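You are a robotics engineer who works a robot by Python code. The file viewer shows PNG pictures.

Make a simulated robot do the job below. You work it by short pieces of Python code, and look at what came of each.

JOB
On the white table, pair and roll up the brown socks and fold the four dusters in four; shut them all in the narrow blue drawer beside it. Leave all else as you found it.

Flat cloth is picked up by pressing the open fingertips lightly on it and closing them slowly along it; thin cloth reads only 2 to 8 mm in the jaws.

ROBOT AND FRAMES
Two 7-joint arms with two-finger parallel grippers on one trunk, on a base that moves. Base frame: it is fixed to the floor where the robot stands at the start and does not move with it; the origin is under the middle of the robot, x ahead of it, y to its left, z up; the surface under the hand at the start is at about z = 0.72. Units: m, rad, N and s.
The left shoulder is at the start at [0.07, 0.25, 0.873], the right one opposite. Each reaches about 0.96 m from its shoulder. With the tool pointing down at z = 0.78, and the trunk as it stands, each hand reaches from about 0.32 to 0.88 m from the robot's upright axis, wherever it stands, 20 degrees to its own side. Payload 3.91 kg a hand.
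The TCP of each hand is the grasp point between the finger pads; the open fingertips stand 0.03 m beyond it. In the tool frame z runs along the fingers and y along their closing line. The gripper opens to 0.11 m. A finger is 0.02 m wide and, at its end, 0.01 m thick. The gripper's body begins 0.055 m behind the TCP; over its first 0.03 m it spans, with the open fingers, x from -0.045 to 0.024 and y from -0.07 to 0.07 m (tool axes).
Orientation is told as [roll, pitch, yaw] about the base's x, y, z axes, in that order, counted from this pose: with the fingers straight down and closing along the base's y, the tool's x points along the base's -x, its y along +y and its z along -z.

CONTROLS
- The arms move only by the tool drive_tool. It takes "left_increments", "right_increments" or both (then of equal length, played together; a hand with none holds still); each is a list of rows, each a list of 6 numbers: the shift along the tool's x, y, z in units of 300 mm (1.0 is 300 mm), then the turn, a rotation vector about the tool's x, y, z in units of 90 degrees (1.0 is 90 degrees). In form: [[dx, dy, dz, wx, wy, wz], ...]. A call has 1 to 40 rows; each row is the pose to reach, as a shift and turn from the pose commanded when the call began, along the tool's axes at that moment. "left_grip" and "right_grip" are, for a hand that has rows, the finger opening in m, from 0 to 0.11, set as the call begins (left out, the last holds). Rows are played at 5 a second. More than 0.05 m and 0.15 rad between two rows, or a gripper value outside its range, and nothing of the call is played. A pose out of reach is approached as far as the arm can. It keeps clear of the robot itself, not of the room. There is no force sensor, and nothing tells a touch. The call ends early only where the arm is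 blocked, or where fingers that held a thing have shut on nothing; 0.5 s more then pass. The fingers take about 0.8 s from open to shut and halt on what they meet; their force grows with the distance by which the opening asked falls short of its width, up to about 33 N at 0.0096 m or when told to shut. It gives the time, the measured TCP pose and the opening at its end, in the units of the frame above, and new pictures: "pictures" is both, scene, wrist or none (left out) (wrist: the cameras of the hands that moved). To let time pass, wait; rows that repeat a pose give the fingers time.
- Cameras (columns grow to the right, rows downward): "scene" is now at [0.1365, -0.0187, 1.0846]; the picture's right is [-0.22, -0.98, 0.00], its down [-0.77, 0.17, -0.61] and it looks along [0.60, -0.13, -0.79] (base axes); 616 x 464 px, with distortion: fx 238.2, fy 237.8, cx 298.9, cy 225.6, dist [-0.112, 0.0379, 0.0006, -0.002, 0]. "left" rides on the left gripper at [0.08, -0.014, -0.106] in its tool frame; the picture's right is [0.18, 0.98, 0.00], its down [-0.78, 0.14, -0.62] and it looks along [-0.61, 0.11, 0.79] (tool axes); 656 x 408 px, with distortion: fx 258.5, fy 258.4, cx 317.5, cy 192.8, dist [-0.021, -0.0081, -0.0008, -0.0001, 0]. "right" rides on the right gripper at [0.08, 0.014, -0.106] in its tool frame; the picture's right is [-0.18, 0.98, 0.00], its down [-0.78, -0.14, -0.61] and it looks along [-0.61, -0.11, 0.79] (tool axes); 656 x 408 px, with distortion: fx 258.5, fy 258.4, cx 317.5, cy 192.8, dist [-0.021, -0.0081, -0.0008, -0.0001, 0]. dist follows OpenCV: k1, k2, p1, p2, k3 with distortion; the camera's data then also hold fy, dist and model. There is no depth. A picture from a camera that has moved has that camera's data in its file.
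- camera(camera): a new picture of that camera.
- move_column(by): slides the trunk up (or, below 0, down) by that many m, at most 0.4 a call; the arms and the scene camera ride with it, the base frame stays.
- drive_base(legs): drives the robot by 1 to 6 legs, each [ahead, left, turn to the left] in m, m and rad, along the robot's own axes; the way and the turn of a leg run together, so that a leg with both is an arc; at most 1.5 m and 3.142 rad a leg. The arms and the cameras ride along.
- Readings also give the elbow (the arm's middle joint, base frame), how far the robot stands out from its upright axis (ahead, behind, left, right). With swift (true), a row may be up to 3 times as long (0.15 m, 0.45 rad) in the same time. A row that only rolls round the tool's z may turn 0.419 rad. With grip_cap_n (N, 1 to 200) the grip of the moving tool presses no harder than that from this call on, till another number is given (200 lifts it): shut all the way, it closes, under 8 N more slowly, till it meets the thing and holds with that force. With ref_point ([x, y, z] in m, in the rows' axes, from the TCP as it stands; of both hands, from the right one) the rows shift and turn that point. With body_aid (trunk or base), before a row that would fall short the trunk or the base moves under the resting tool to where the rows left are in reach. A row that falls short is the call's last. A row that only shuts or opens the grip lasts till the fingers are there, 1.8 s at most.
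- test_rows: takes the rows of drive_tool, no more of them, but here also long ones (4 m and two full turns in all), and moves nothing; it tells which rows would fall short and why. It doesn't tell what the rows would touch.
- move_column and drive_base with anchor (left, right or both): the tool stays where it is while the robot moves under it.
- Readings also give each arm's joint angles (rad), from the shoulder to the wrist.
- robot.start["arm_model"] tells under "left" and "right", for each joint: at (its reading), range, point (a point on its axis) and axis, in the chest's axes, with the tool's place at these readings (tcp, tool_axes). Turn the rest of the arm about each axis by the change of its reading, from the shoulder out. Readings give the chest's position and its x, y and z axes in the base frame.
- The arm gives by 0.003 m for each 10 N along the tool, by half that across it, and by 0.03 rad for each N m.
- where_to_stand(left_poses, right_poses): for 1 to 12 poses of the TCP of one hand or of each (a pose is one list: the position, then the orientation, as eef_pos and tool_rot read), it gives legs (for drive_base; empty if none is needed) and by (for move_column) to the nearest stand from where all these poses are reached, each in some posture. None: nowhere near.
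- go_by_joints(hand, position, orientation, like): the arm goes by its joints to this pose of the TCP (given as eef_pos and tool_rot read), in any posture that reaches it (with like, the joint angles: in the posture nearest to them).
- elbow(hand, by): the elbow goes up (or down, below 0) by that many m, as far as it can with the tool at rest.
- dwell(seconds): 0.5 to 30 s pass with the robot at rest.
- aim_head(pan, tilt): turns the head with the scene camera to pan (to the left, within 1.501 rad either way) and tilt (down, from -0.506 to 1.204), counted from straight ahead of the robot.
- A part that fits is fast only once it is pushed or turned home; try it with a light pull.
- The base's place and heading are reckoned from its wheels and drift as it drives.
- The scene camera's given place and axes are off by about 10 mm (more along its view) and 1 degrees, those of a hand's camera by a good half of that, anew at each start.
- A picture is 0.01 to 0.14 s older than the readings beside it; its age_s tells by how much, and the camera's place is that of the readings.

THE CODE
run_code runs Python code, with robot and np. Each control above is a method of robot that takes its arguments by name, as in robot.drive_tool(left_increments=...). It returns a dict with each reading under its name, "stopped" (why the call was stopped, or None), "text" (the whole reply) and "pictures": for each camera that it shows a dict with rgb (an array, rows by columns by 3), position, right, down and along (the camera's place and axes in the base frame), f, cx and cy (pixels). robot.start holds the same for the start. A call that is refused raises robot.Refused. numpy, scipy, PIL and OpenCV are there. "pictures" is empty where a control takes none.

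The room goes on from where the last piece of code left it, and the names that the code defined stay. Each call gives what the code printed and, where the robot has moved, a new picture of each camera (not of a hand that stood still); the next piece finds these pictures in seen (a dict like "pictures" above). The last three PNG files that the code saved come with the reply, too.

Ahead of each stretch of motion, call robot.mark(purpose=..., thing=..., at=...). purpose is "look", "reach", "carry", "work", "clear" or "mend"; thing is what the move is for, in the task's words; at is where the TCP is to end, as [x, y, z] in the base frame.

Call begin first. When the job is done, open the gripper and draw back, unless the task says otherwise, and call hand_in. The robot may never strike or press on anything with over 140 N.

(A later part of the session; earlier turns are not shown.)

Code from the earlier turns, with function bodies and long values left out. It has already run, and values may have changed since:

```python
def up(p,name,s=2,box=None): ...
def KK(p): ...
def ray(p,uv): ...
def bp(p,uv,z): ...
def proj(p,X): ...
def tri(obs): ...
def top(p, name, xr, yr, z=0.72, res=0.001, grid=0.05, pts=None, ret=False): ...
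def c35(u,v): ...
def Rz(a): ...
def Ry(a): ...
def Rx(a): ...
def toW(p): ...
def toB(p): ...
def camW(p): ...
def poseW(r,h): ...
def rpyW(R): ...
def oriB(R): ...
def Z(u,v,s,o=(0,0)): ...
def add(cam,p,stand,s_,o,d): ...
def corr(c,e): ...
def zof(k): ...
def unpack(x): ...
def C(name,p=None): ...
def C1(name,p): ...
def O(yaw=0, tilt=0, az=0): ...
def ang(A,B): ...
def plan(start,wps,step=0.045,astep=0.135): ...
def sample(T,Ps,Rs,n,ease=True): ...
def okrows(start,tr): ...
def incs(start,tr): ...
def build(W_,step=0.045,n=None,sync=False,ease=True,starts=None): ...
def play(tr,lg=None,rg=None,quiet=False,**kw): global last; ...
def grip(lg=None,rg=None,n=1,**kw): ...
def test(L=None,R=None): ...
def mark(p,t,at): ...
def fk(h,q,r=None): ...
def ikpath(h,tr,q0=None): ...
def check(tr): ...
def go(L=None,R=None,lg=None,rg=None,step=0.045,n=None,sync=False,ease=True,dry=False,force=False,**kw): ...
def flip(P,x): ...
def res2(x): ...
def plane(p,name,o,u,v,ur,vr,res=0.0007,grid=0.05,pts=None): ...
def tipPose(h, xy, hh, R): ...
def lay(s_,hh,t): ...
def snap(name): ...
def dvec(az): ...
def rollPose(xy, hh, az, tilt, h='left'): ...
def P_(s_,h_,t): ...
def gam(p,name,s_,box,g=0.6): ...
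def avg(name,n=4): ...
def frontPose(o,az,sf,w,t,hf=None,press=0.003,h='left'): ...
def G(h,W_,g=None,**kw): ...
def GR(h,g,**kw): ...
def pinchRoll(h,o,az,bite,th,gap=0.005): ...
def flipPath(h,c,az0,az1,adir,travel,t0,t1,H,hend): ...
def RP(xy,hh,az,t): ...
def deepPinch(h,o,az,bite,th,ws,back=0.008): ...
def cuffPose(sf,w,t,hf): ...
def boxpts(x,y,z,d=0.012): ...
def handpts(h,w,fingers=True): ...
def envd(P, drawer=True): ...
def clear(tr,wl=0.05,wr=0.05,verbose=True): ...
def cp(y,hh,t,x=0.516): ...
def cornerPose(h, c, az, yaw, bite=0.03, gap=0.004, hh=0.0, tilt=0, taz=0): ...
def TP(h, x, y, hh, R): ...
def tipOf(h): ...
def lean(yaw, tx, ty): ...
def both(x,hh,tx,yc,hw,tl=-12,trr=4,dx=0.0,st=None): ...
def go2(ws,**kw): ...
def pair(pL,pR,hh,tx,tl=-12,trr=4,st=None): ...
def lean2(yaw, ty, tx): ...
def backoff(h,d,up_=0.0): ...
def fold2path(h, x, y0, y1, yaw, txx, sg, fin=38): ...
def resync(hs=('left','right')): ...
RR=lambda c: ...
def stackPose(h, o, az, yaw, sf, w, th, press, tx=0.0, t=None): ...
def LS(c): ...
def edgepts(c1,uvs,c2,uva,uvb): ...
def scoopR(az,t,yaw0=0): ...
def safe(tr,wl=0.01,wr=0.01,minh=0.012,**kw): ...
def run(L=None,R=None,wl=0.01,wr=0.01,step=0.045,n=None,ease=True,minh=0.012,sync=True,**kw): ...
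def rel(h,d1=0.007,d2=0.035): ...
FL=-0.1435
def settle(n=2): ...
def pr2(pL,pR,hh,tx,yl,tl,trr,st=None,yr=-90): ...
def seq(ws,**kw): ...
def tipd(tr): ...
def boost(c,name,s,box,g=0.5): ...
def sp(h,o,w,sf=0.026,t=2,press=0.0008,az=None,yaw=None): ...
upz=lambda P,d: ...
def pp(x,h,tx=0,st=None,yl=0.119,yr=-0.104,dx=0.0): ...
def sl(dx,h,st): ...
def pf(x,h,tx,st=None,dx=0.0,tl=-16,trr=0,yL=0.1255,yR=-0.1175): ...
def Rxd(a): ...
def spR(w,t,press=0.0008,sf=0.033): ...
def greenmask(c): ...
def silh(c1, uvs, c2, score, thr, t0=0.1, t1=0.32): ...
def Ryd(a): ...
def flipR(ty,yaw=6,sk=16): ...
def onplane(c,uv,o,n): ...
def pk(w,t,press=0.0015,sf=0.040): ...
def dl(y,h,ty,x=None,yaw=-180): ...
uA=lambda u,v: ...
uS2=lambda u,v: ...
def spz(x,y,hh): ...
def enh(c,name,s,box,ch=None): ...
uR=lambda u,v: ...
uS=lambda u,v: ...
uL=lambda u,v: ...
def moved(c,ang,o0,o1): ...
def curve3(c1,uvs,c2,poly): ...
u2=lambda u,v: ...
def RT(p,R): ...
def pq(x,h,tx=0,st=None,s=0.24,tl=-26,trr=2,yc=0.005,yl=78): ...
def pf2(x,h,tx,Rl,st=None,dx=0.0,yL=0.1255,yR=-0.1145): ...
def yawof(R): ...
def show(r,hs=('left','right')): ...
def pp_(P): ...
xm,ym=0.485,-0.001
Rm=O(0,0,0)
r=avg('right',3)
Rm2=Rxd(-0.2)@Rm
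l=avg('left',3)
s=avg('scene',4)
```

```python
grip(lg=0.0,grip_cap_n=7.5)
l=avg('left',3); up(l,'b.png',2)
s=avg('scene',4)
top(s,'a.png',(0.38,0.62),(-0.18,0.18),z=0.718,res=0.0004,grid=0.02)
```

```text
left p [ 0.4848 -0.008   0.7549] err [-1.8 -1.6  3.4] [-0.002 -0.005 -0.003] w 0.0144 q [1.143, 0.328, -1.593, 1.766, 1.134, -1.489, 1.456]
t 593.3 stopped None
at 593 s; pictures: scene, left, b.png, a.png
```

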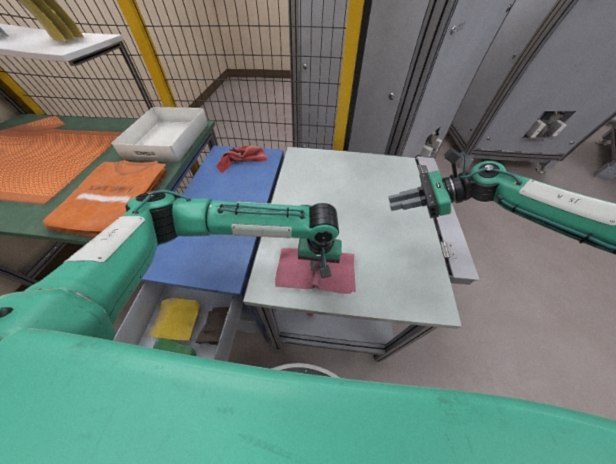

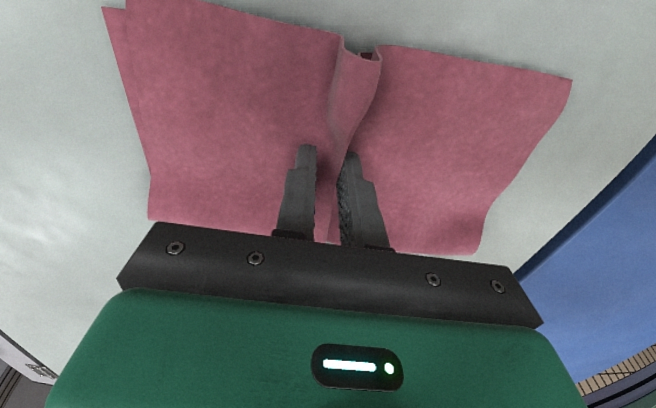

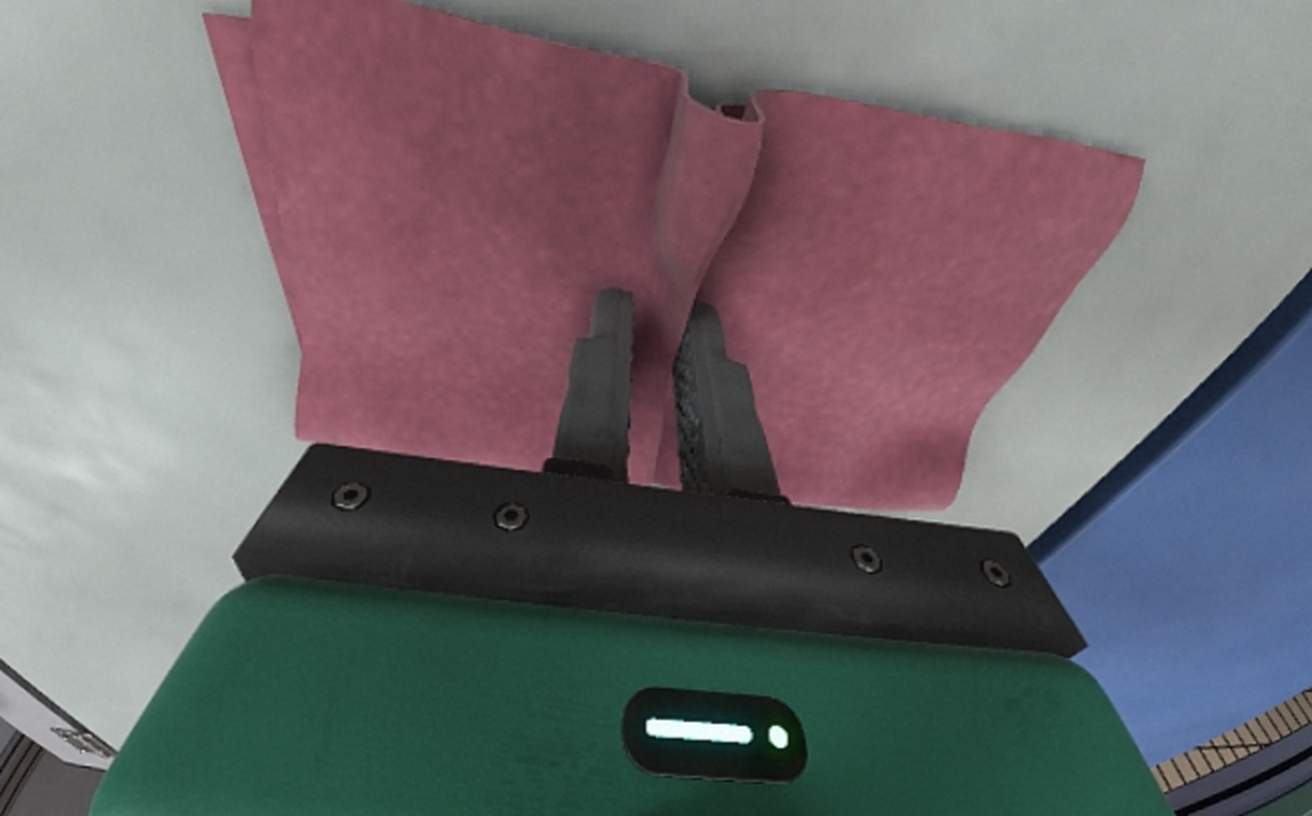

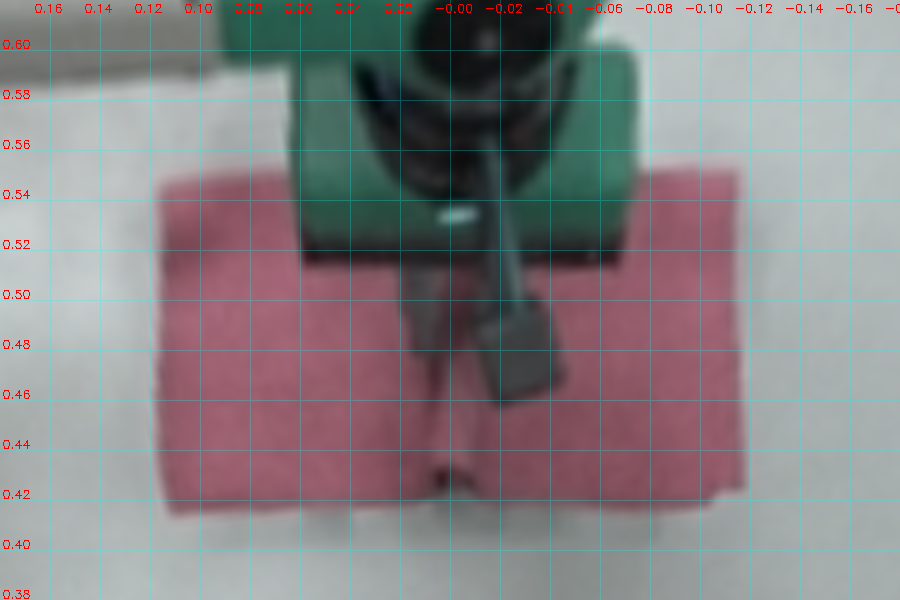

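```python
grip(lg=0.0,grip_cap_n=25)
l=avg('left',3); up(l,'b.png',2)
```

```text
left p [ 0.4847 -0.008   0.7555] err [-1.9 -1.6  4. ] [ 0.003 -0.004 -0.003] w 0.0118 q [1.145, 0.326, -1.593, 1.765, 1.136, -1.494, 1.456]
t 593.7 stopped None
at 594 s; pictures: scene, b.png
```

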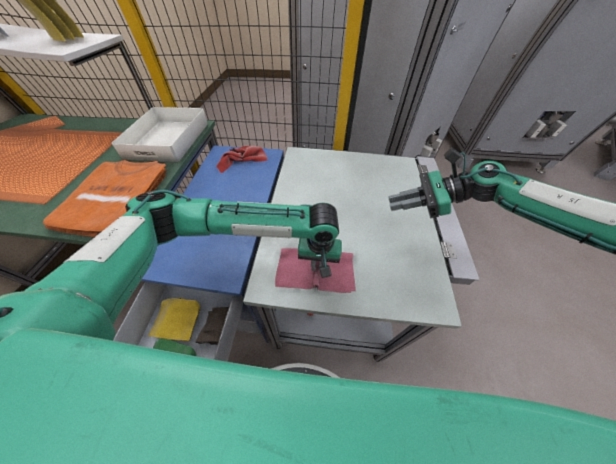

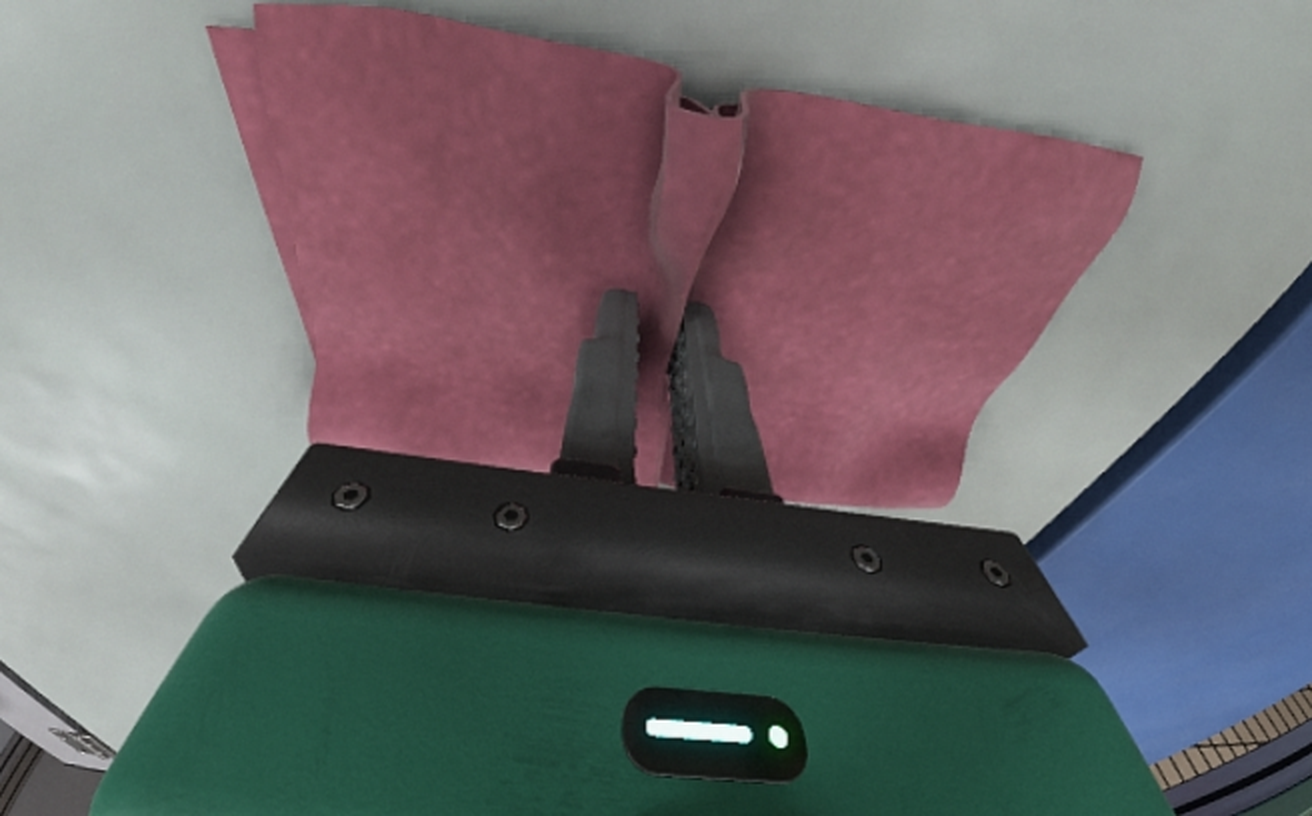

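```python
r_=robot.dwell(seconds=0.5); show(r_,['left'])
l=avg('left',6); up(l,'b.png',6,box=(270,30,420,250))
```

```text
left p [ 0.4847 -0.0082  0.7555] err [-1.9 -1.8  4. ] [ 0.001 -0.004 -0.005] w 0.0111 q [1.145, 0.326, -1.593, 1.765, 1.136, -1.492, 1.456]
t 594.2 stopped None
at 594 s; pictures: scene, b.png
```

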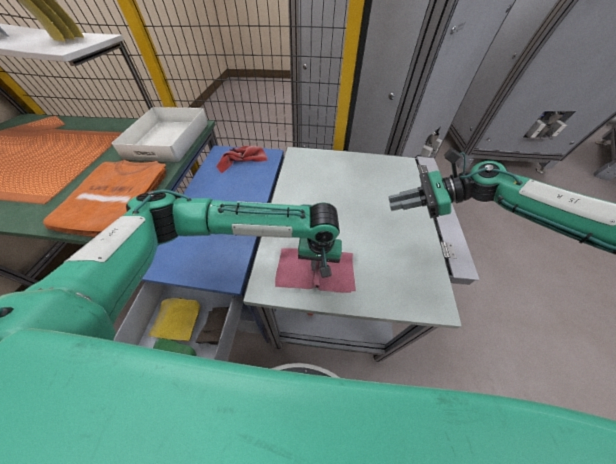

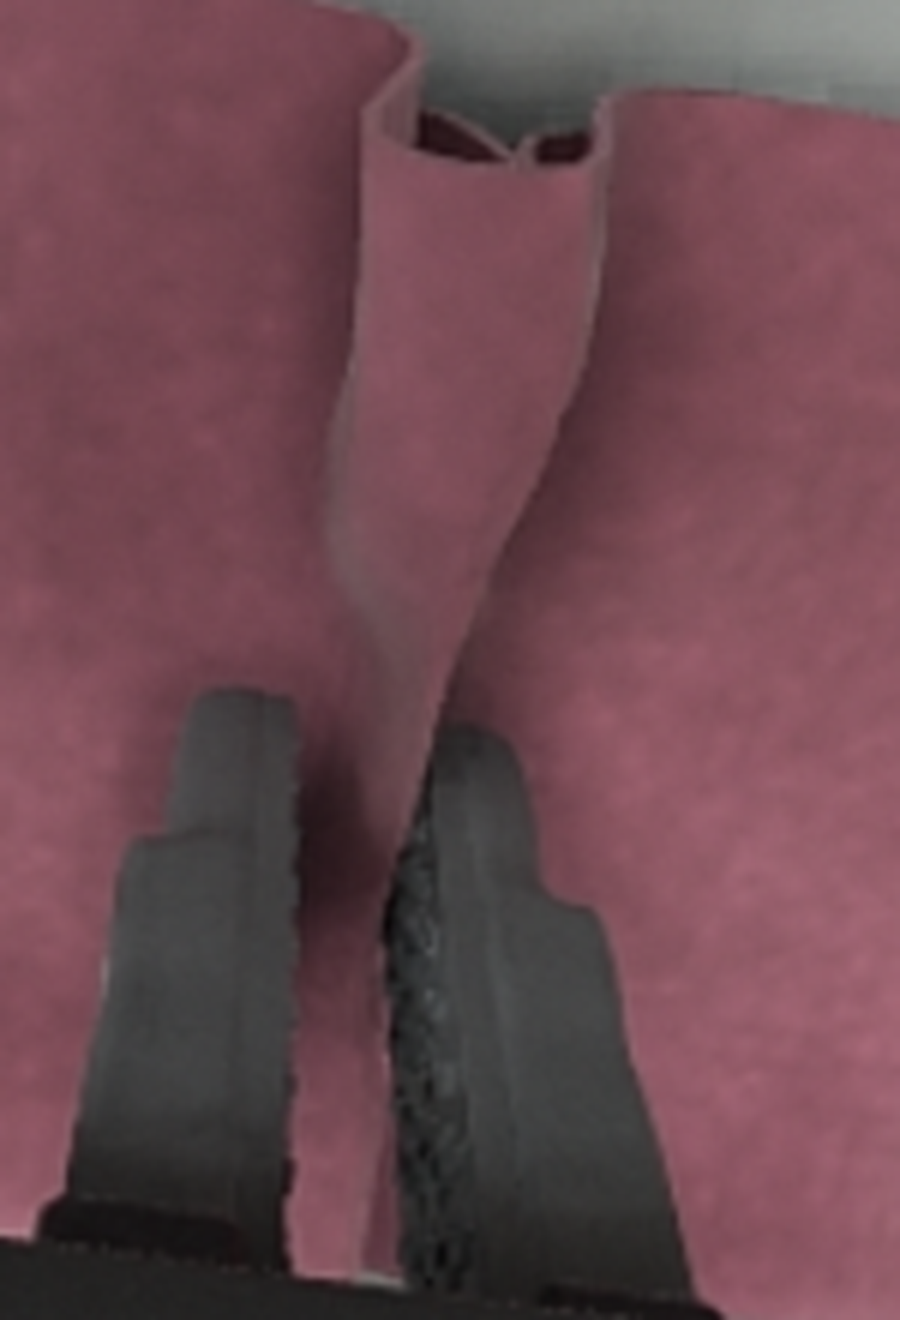

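```python
run(L=[TP('left',xm,ym+0.0005,0.004,Rm2)],wl=0.012,wr=0.016,n=3)
l=avg('left',4); up(l,'b.png',6,box=(270,30,420,250))
```

```text
hands 0.118 @ 2 | body-env L,R [0.092 0.204] [0 0] | all-env L,R [0.007 0.196] [0 0] n 3
left p [ 0.485  -0.0077  0.7597] err [-1.6 -1.3  2.2] [ 0.001 -0.002 -0.005] w 0.0063 q [1.148, 0.328, -1.588, 1.77, 1.143, -1.499, 1.454]
t 595.3 stopped None
at 595 s; pictures: scene, left, b.png
```

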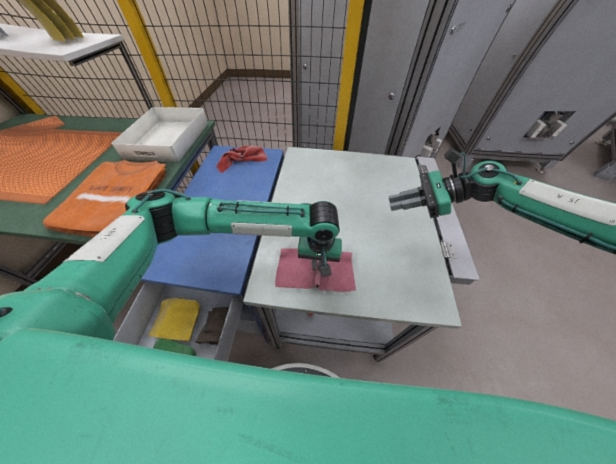

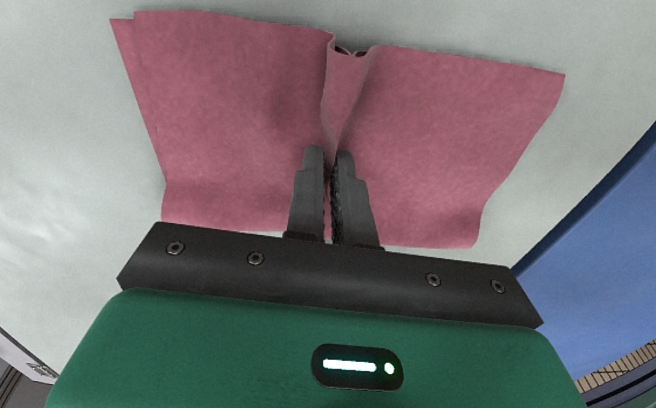

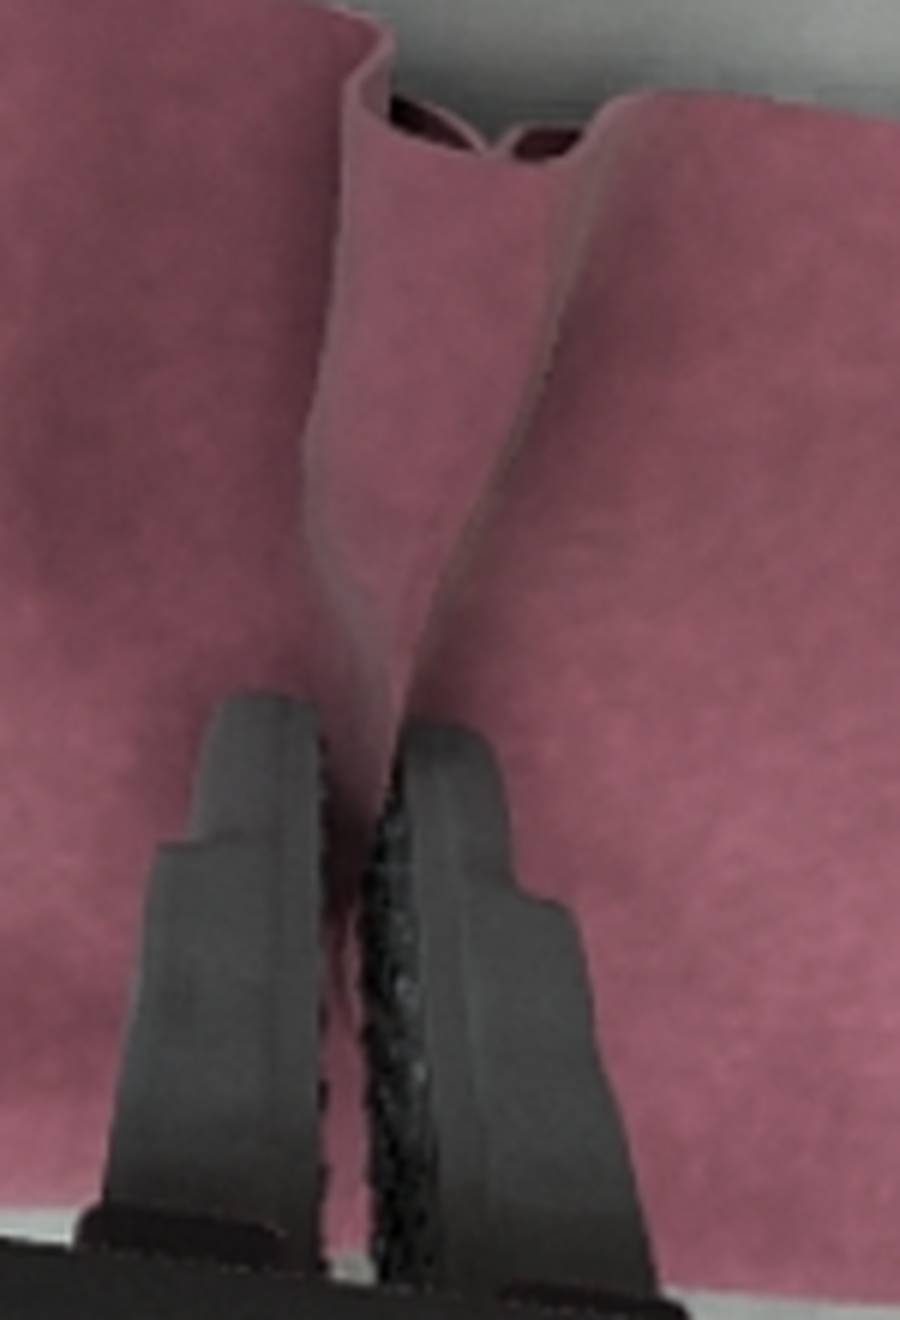

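```python
mark('work','pink duster: second fold',(xm,ym,0.89))
run(L=[TP('left',xm,ym,0.02,Rm)+(0.012,),TP('left',xm,ym,0.06,Rm)+(0.02,)],wl=0.007,wr=0.016)
l=avg('left',3); up(l,'b.png',2)
s=avg('scene',4); up(s,'a.png',6,box=(260,200,380,320))
```

```text
hands 0.103 @ 4 | body-env L,R [0.1   0.204] [0 0] | all-env L,R [0.015 0.196] [0 0] n 5
left p [ 0.4846 -0.0078  0.8141] err [-2.  -0.8  0.6] [-0.    -0.002 -0.003] w 0.0037 q [1.22, 0.335, -1.539, 1.833, 1.223, -1.573, 1.489]
t 596.6 stopped None
at 597 s; pictures: scene, left, b.png, a.png
```

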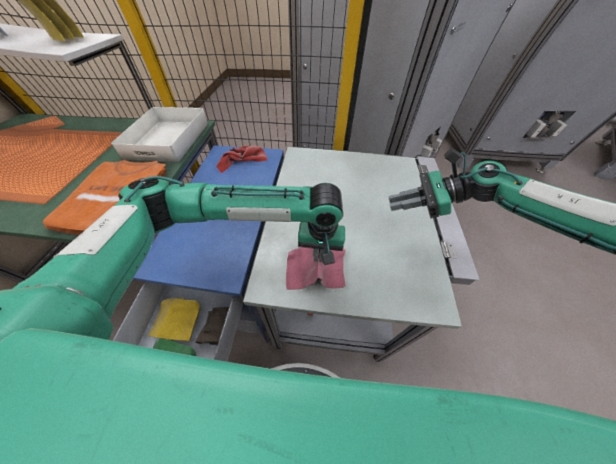

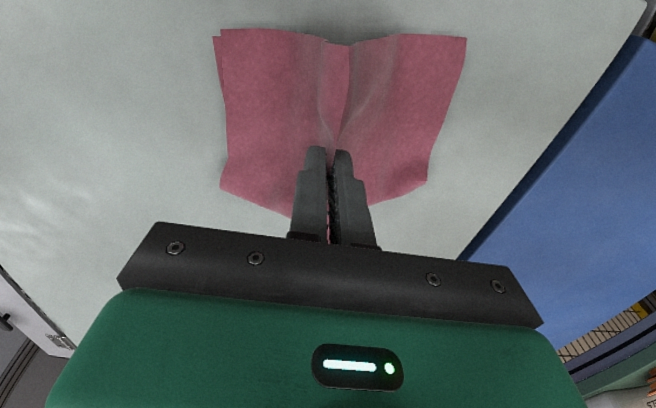

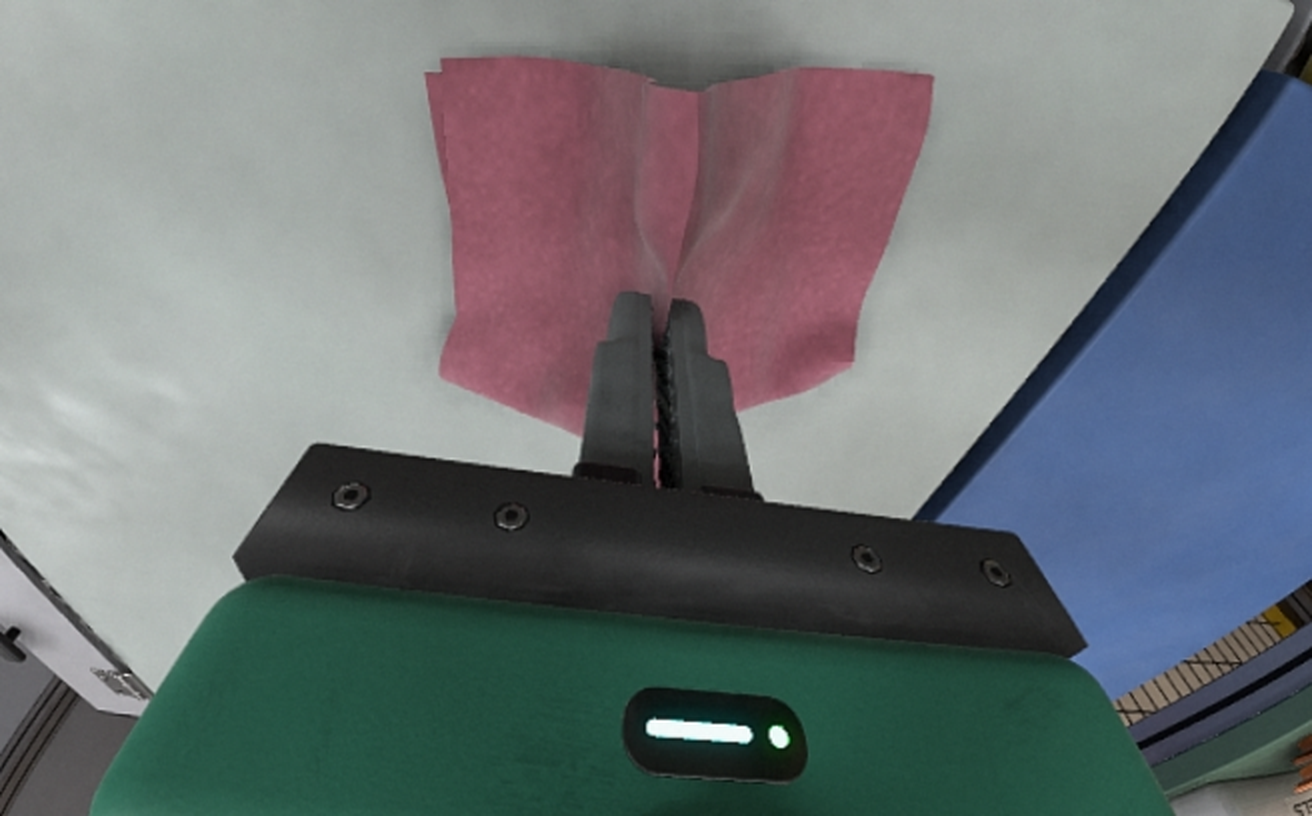

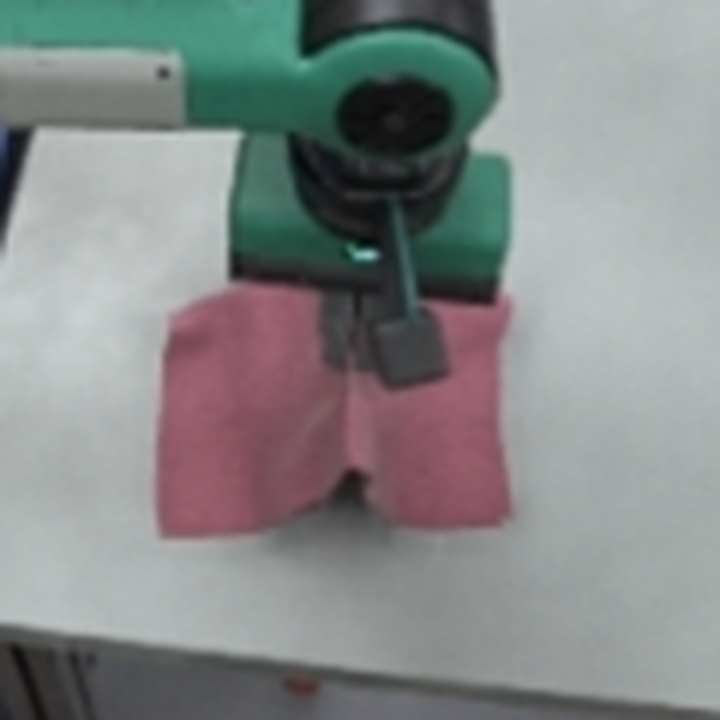

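```python
run(L=[TP('left',xm,ym,0.135,Rm)+(0.02,)],wl=0.007,wr=0.016,step=0.02)
l=avg('left',3); up(l,'b.png',3,box=(200,0,460,260))
s=avg('scene',4); up(s,'a.png',6,box=(260,200,380,320))
r=avg('right',3); up(r,'c.png',4,box=(130,0,380,240))
```

```text
hands 0.098 @ 2 | body-env L,R [0.16  0.204] [0 0] | all-env L,R [0.075 0.196] [0 0] n 5
left p [ 0.4844 -0.0081  0.8891] err [-2.2 -1.1  0.6] [-0.    -0.002 -0.005] w 0.0037 q [1.307, 0.333, -1.447, 1.885, 1.339, -1.679, 1.518]
t 598.3 stopped None
at 600 s; pictures: scene, left, b.png, a.png, c.png
```

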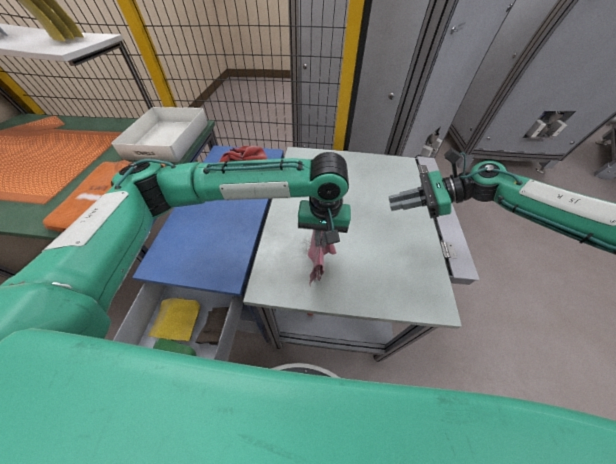

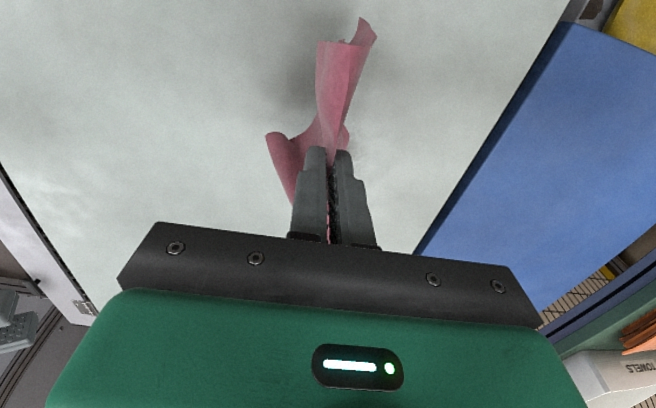

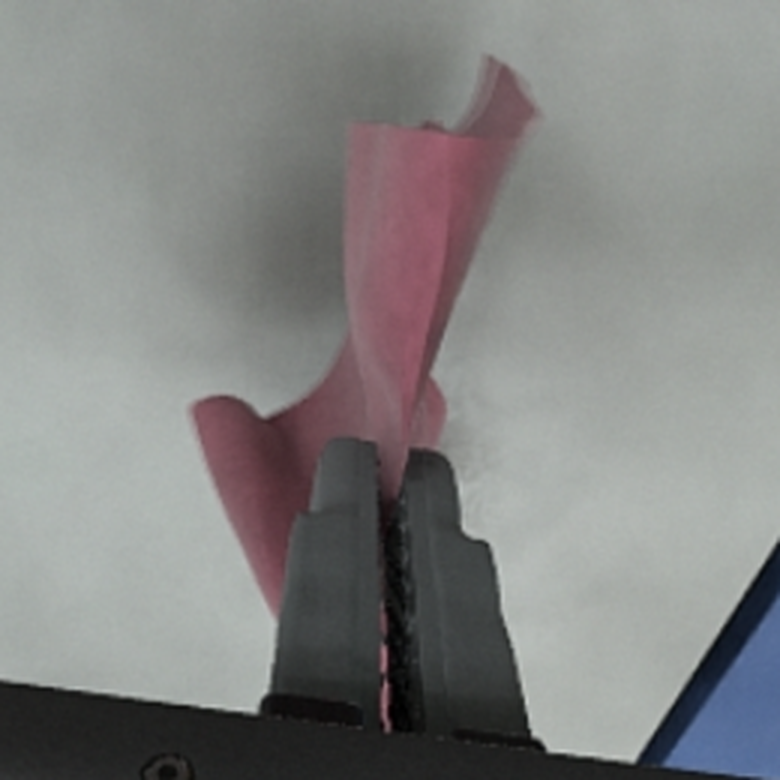

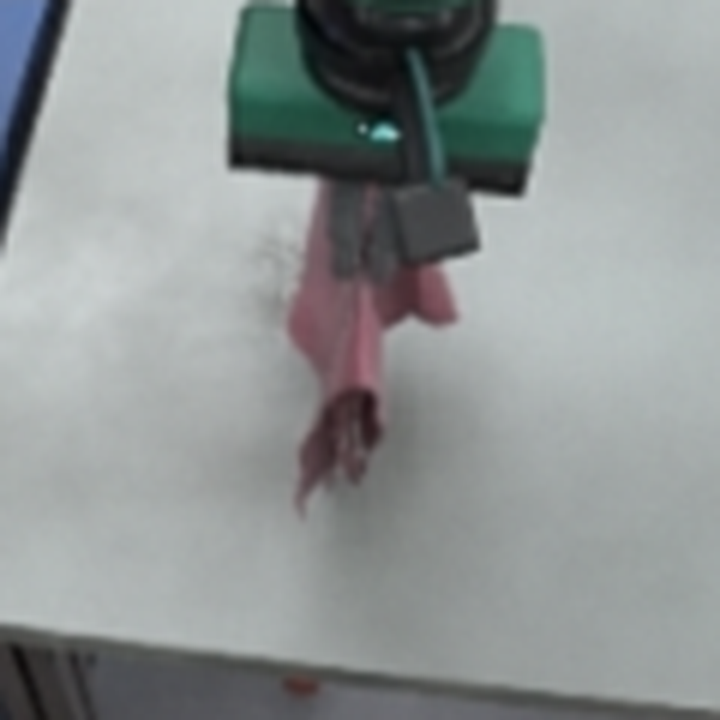

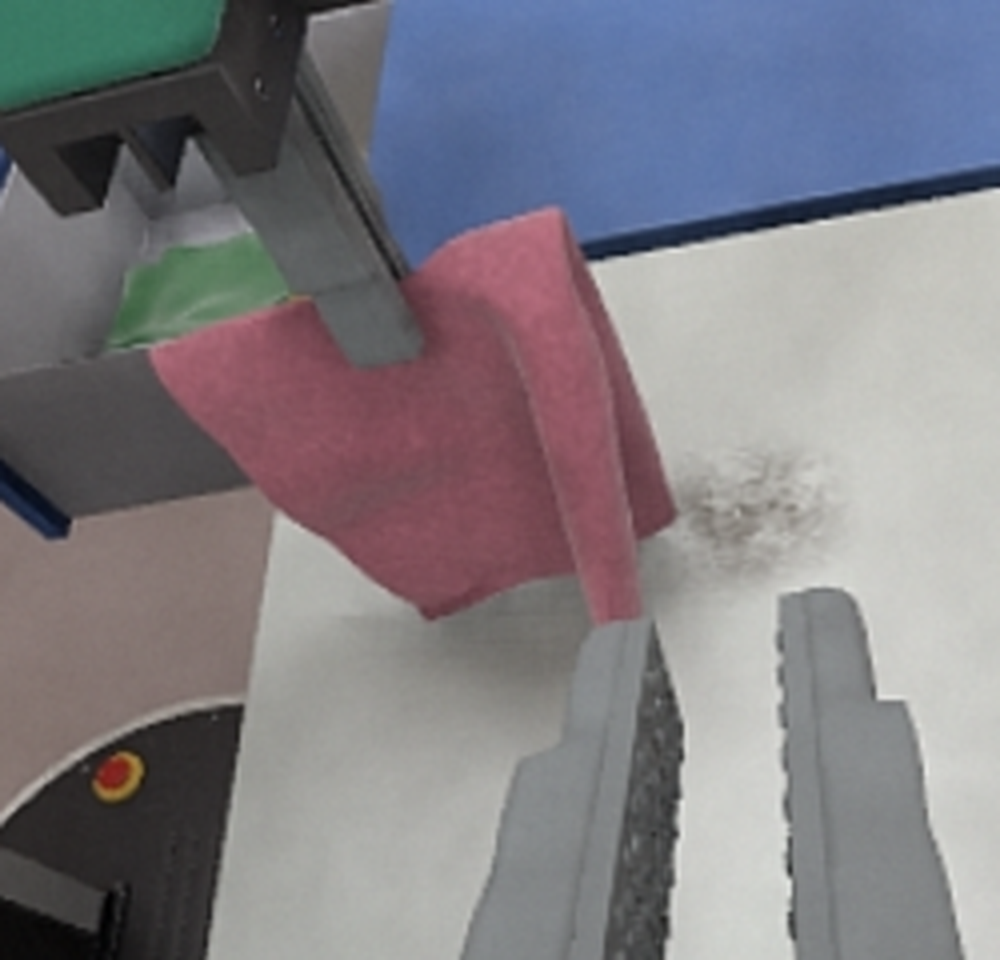

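```python
def lt(y,h,ty,st=None,x=None):
    P=TP('left',xm if x is None else x,y,h,lean(0,0,ty))
    return P+(st,) if st else P
arc=[lt(0.012,0.114,-3,0.015),lt(0.045,0.10,-10,0.02),lt(0.08,0.078,-18,0.02),lt(0.105,0.048,-26,0.02),lt(0.118,0.02,-32,0.015)]
run(L=arc,wl=0.007,wr=0.016)
l=avg('left',3); up(l,'b.png',2)
s=avg('scene',4); top(s,'a.png',(0.38,0.62),(-0.1,0.2),z=0.72,res=0.0004,grid=0.02)
r=avg('right',3); up(r,'c.png',4,box=(170,20,400,240))
```

```text
hands 0.101 @ 0 | body-env L,R [0.062 0.204] [11  0] | all-env L,R [0.02  0.196] [11  0] n 12
left p [0.485  0.1281 0.7696] err [-1.6  0.2  0.7] [-0.    -0.002  0.005] w 0.0037 q [0.911, 0.874, -1.337, 1.967, 1.384, -0.988, 0.965]
t 602.8 stopped None
at 603 s; pictures: scene, left, b.png, a.png, c.png
```

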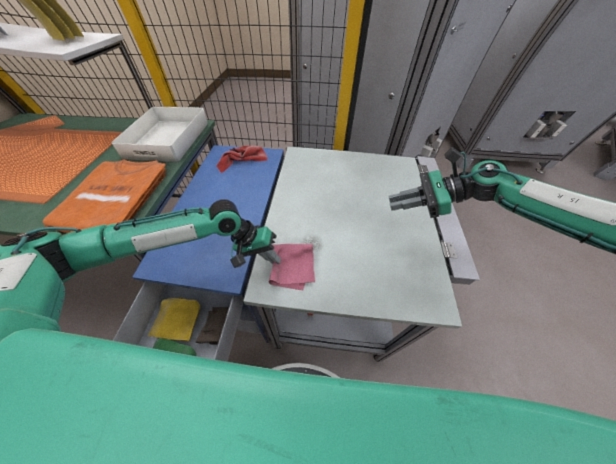

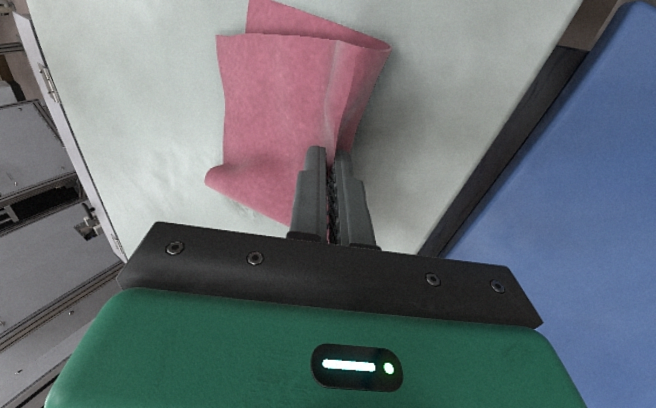

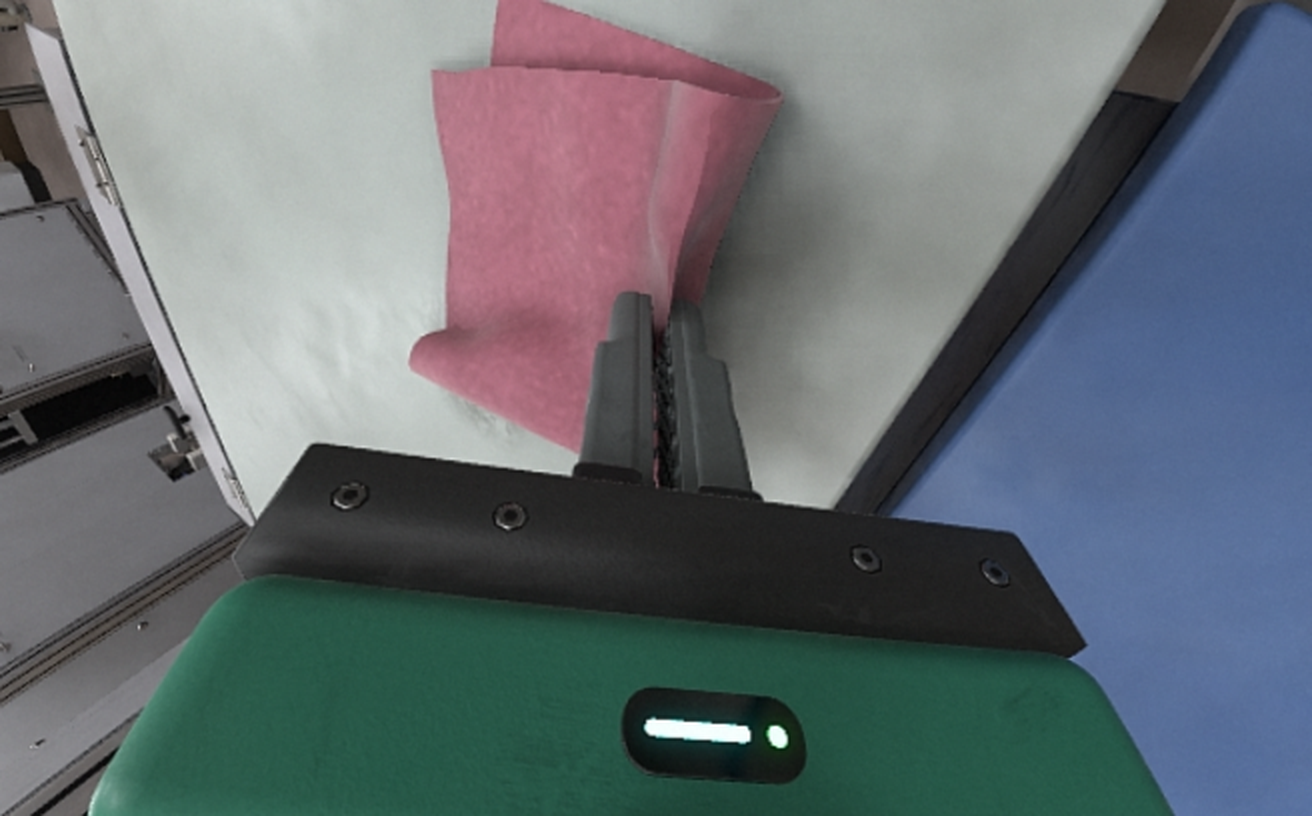

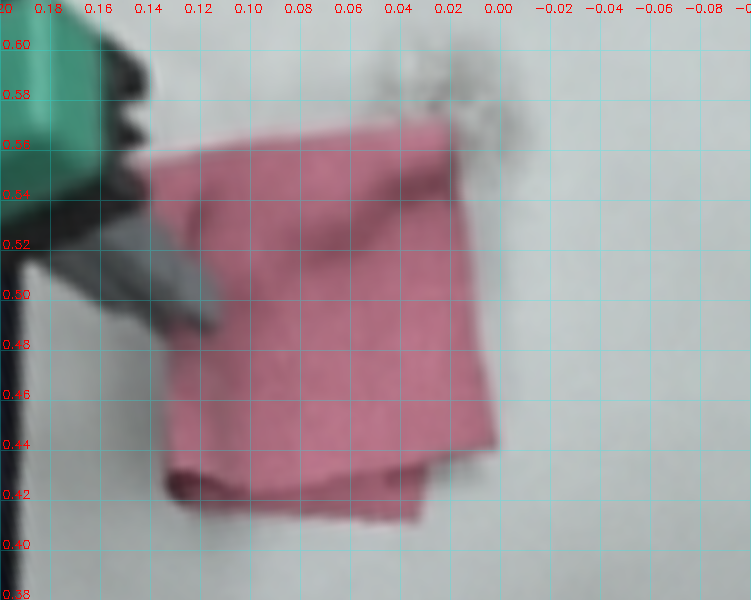

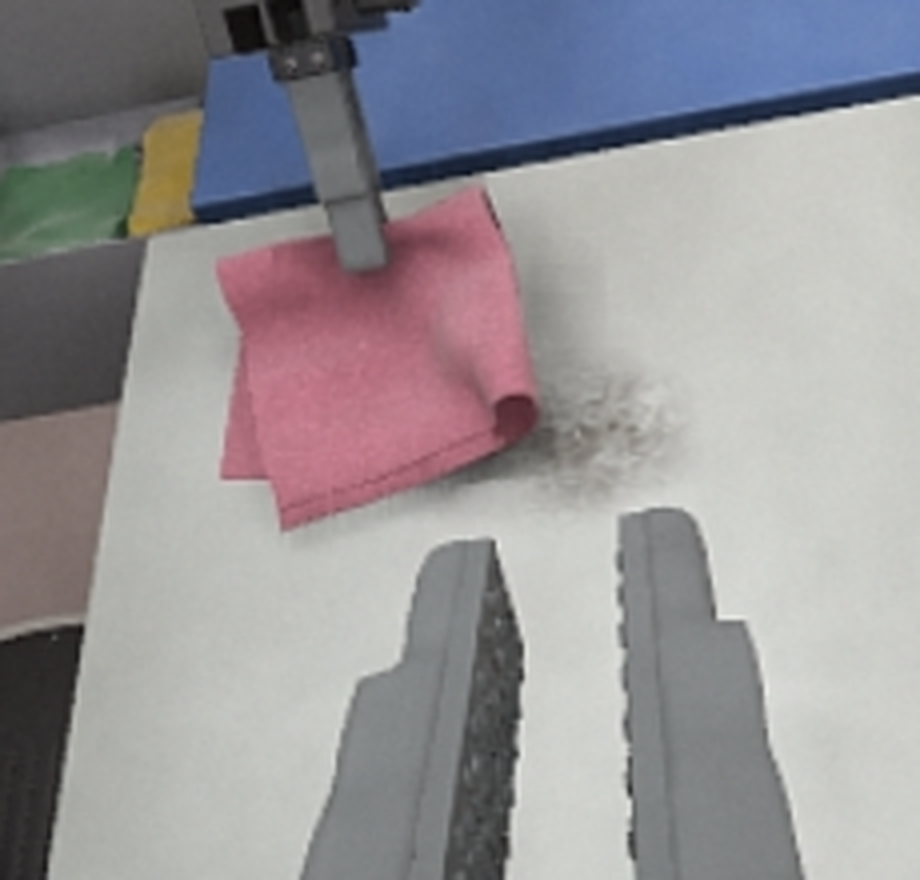

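```python
w_a=[lt(0.14,0.075,-20,0.025), TP('left',0.47,0.18,0.14,lean(-20,0,-6))+(0.035,), TP('left',0.42,0.29,0.15,O(-75,0,0))+(0.04,), TP('left',0.325,0.41,0.14,O(-128,0,0))+(0.04,), TP('left',0.228,0.45,0.085,O(-168,0,0))+(0.035,)]
tr=go(L=w_a,dry=True)
print(clear(tr,0.005,0.016).min(0))
mark('carry','pink duster: into the drawer',(0.228,0.45,0.84))
run(L=w_a,wl=0.005,wr=0.016)
l=avg('left',4); up(l,'b.png',2)
r=avg('right',4); up(r,'c.png',5,box=(80,0,260,150))
```

```text
26 left hand would fall short: row 25, 26 (row 25: joint 4 at its end (1 is at the shoulder); short by 0.012 m and 0.07 rad; the last pose is in reach with the trunk moved by 0.05 m; with body_aid the robot looks for a place from which the rows are in reach)
hands 0.268 @ 3 | body-env L,R [0.073 0.204] [0 0] | all-env L,R [0.028 0.196] [0 0] n 26
[0.2684 0.0732 0.2039 0.0284 0.1965]
Traceback (most recent call last):
  File "code252", line 6, in <module>
    run(L=w_a,wl=0.005,wr=0.016)
    ~~~^^^^^^^^^^^^^^^^^^^^^^^^^
  File "code116", line 9, in run
    return safe(build(W_,step,n,sync and len(W_)==2 and len(L)==len(R),ease),wl,wr,minh,**kw)
  File "code116", line 3, in safe
    if 'every row is in reach' not in t: raise RuntimeError('not played: '+t)
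                                         ^^^^^^^^^^^^^^^^^^^^^^^^^^^^^^^^^^^^
RuntimeError: not played: left hand would fall short: row 25, 26 (row 25: joint 4 at its end (1 is at the shoulder); short by 0.012 m and 0.07 rad; the last pose is in reach with the trunk moved by 0.05 m; with body_aid the robot looks for a place from which the rows are in reach)
at 603 s; pictures: scene
```

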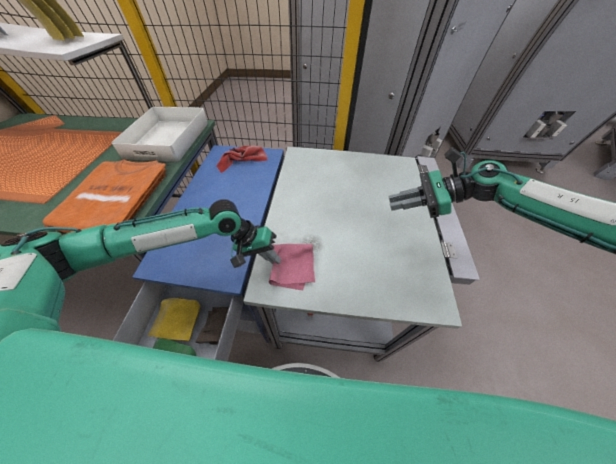

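```python
w_a=[lt(0.14,0.075,-20,0.025), TP('left',0.47,0.18,0.14,lean(-20,0,-6))+(0.035,), TP('left',0.42,0.29,0.15,O(-75,0,0))+(0.04,), TP('left',0.325,0.42,0.135,O(-128,0,0))+(0.04,), TP('left',0.235,0.465,0.06,O(-168,0,0))+(0.035,)]
tr=go(L=w_a,dry=True)
mark('carry','pink duster: into the drawer',(0.235,0.46,0.81))
run(L=w_a,wl=0.005,wr=0.016)
l=avg('left',4); up(l,'b.png',2)
r=avg('right',4); up(r,'c.png',5,box=(80,0,260,150))
```

```text
26 every row is in reach
hands 0.268 @ 3 | body-env L,R [0.073 0.204] [0 0] | all-env L,R [0.028 0.196] [0 0] n 26
left p [0.2356 0.4589 0.815 ] err [-1.  -0.1  1.5] [0. 0. 0.] w 0.0033 q [1.052, 1.92, -1.71, 2.454, 1.162, -1.045, -2.3]
t 608.4 stopped None
at 610 s; pictures: scene, left, b.png, c.png
```

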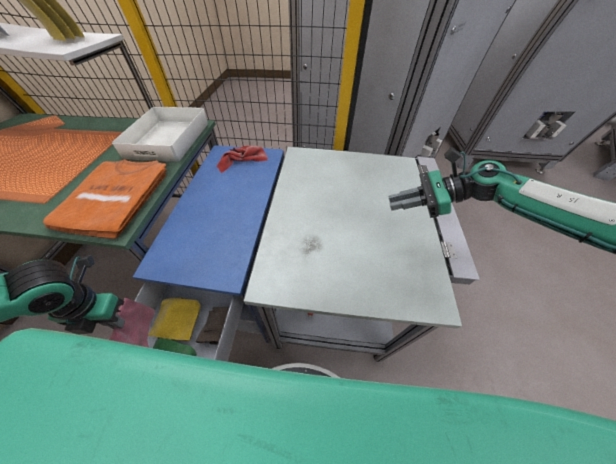

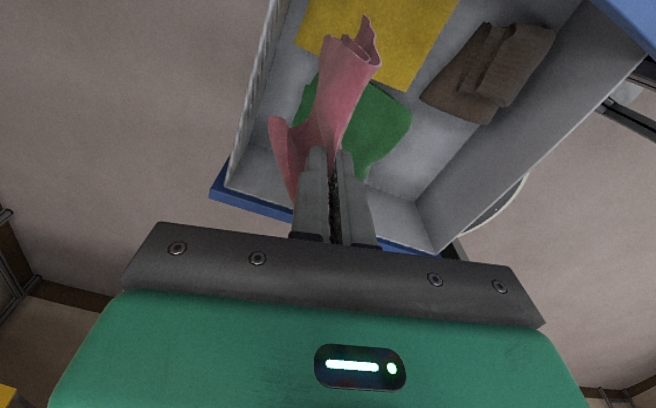

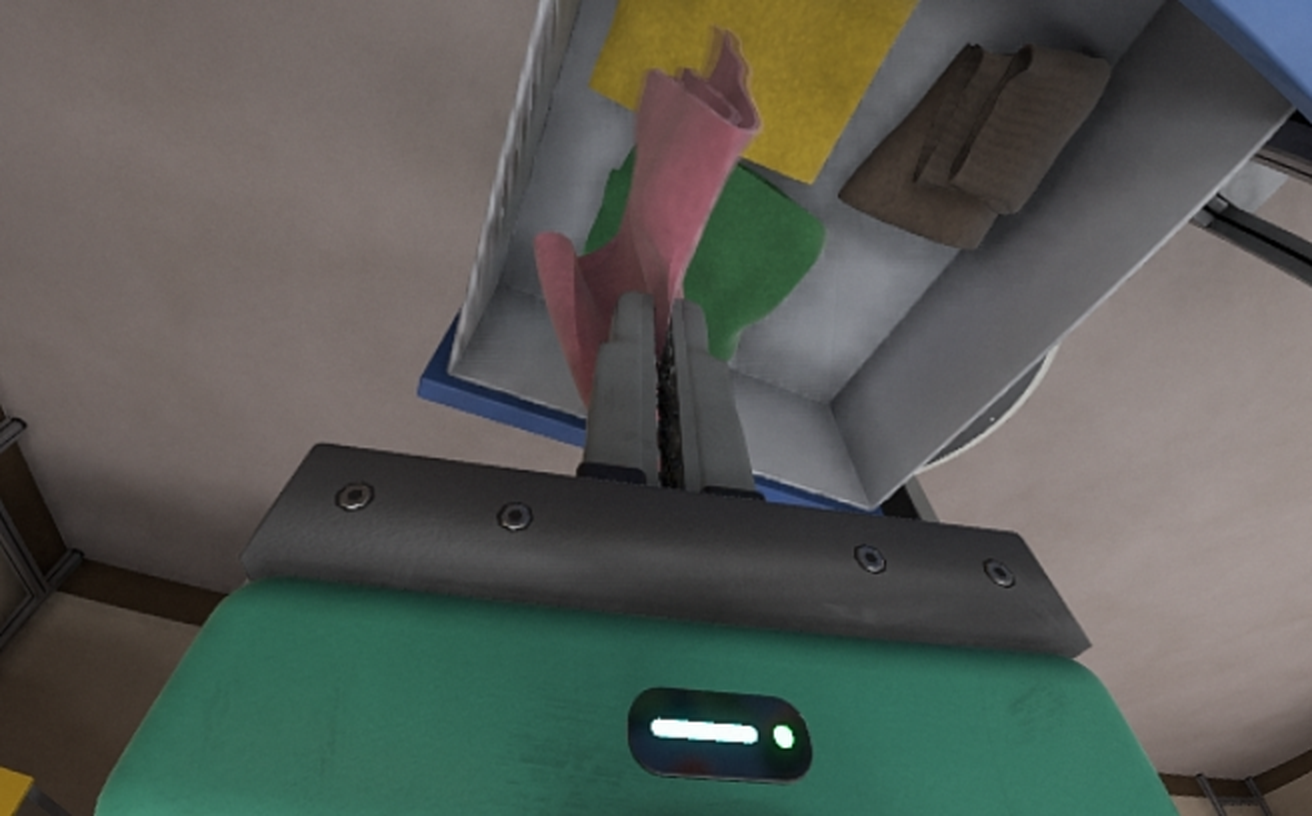

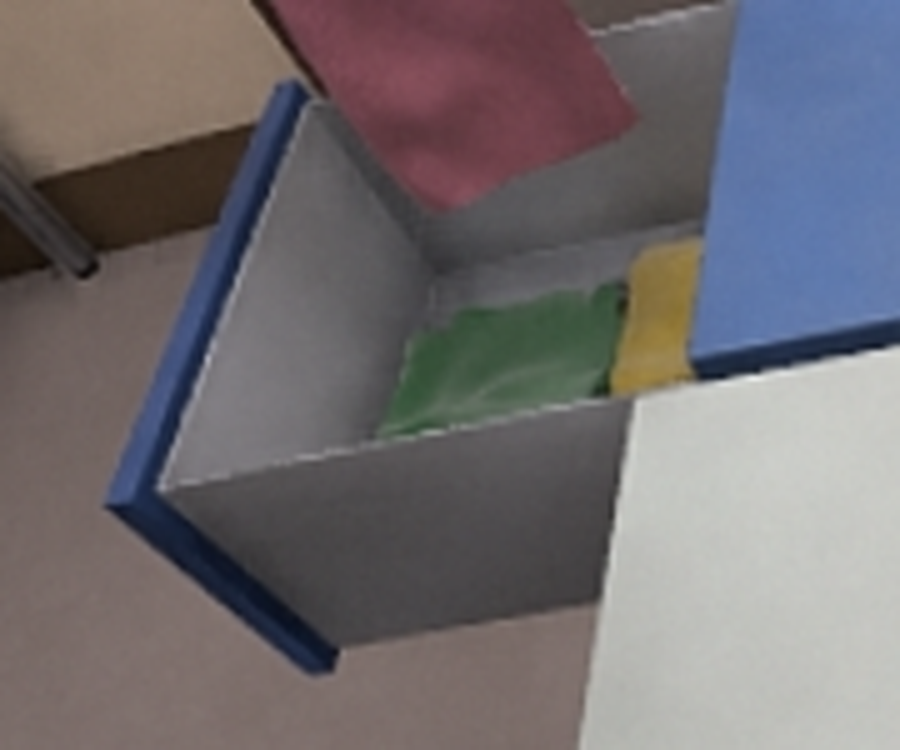

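```python
l=avg('left',4); r=avg('right',4); s=avg('scene',4)
up(l,'b.png',5,box=(250,0,430,190))
tp=tipOf('left'); print('tip',tp)
Ls=LS(l)
print(tri([(Ls,(728/2,28/2)),(r,(80+637/5,120/5))]))
print('green far-left corner', tri([(Ls,(635/2,150/2)),(r,(80+620/5,283/5))]))
top(Ls,'a.png',(0.08,0.42),(0.22,0.56),z=0.7145+FL+0.012,res=0.0004,grid=0.02)
up(s,'c.png',8,box=(100,280,240,365))
```

```text
tip [0.235 0.465 0.06 ]
(array([0.3092, 0.4642, 0.6738]), [array([-0. ,  0.3]), array([ 0.1, -0.1])])
green far-left corner (array([0.2403, 0.4741, 0.5824]), [array([ 0.3, -4.7]), array([-1.8,  0.3])])
at 610 s; pictures: b.png, a.png, c.png
```

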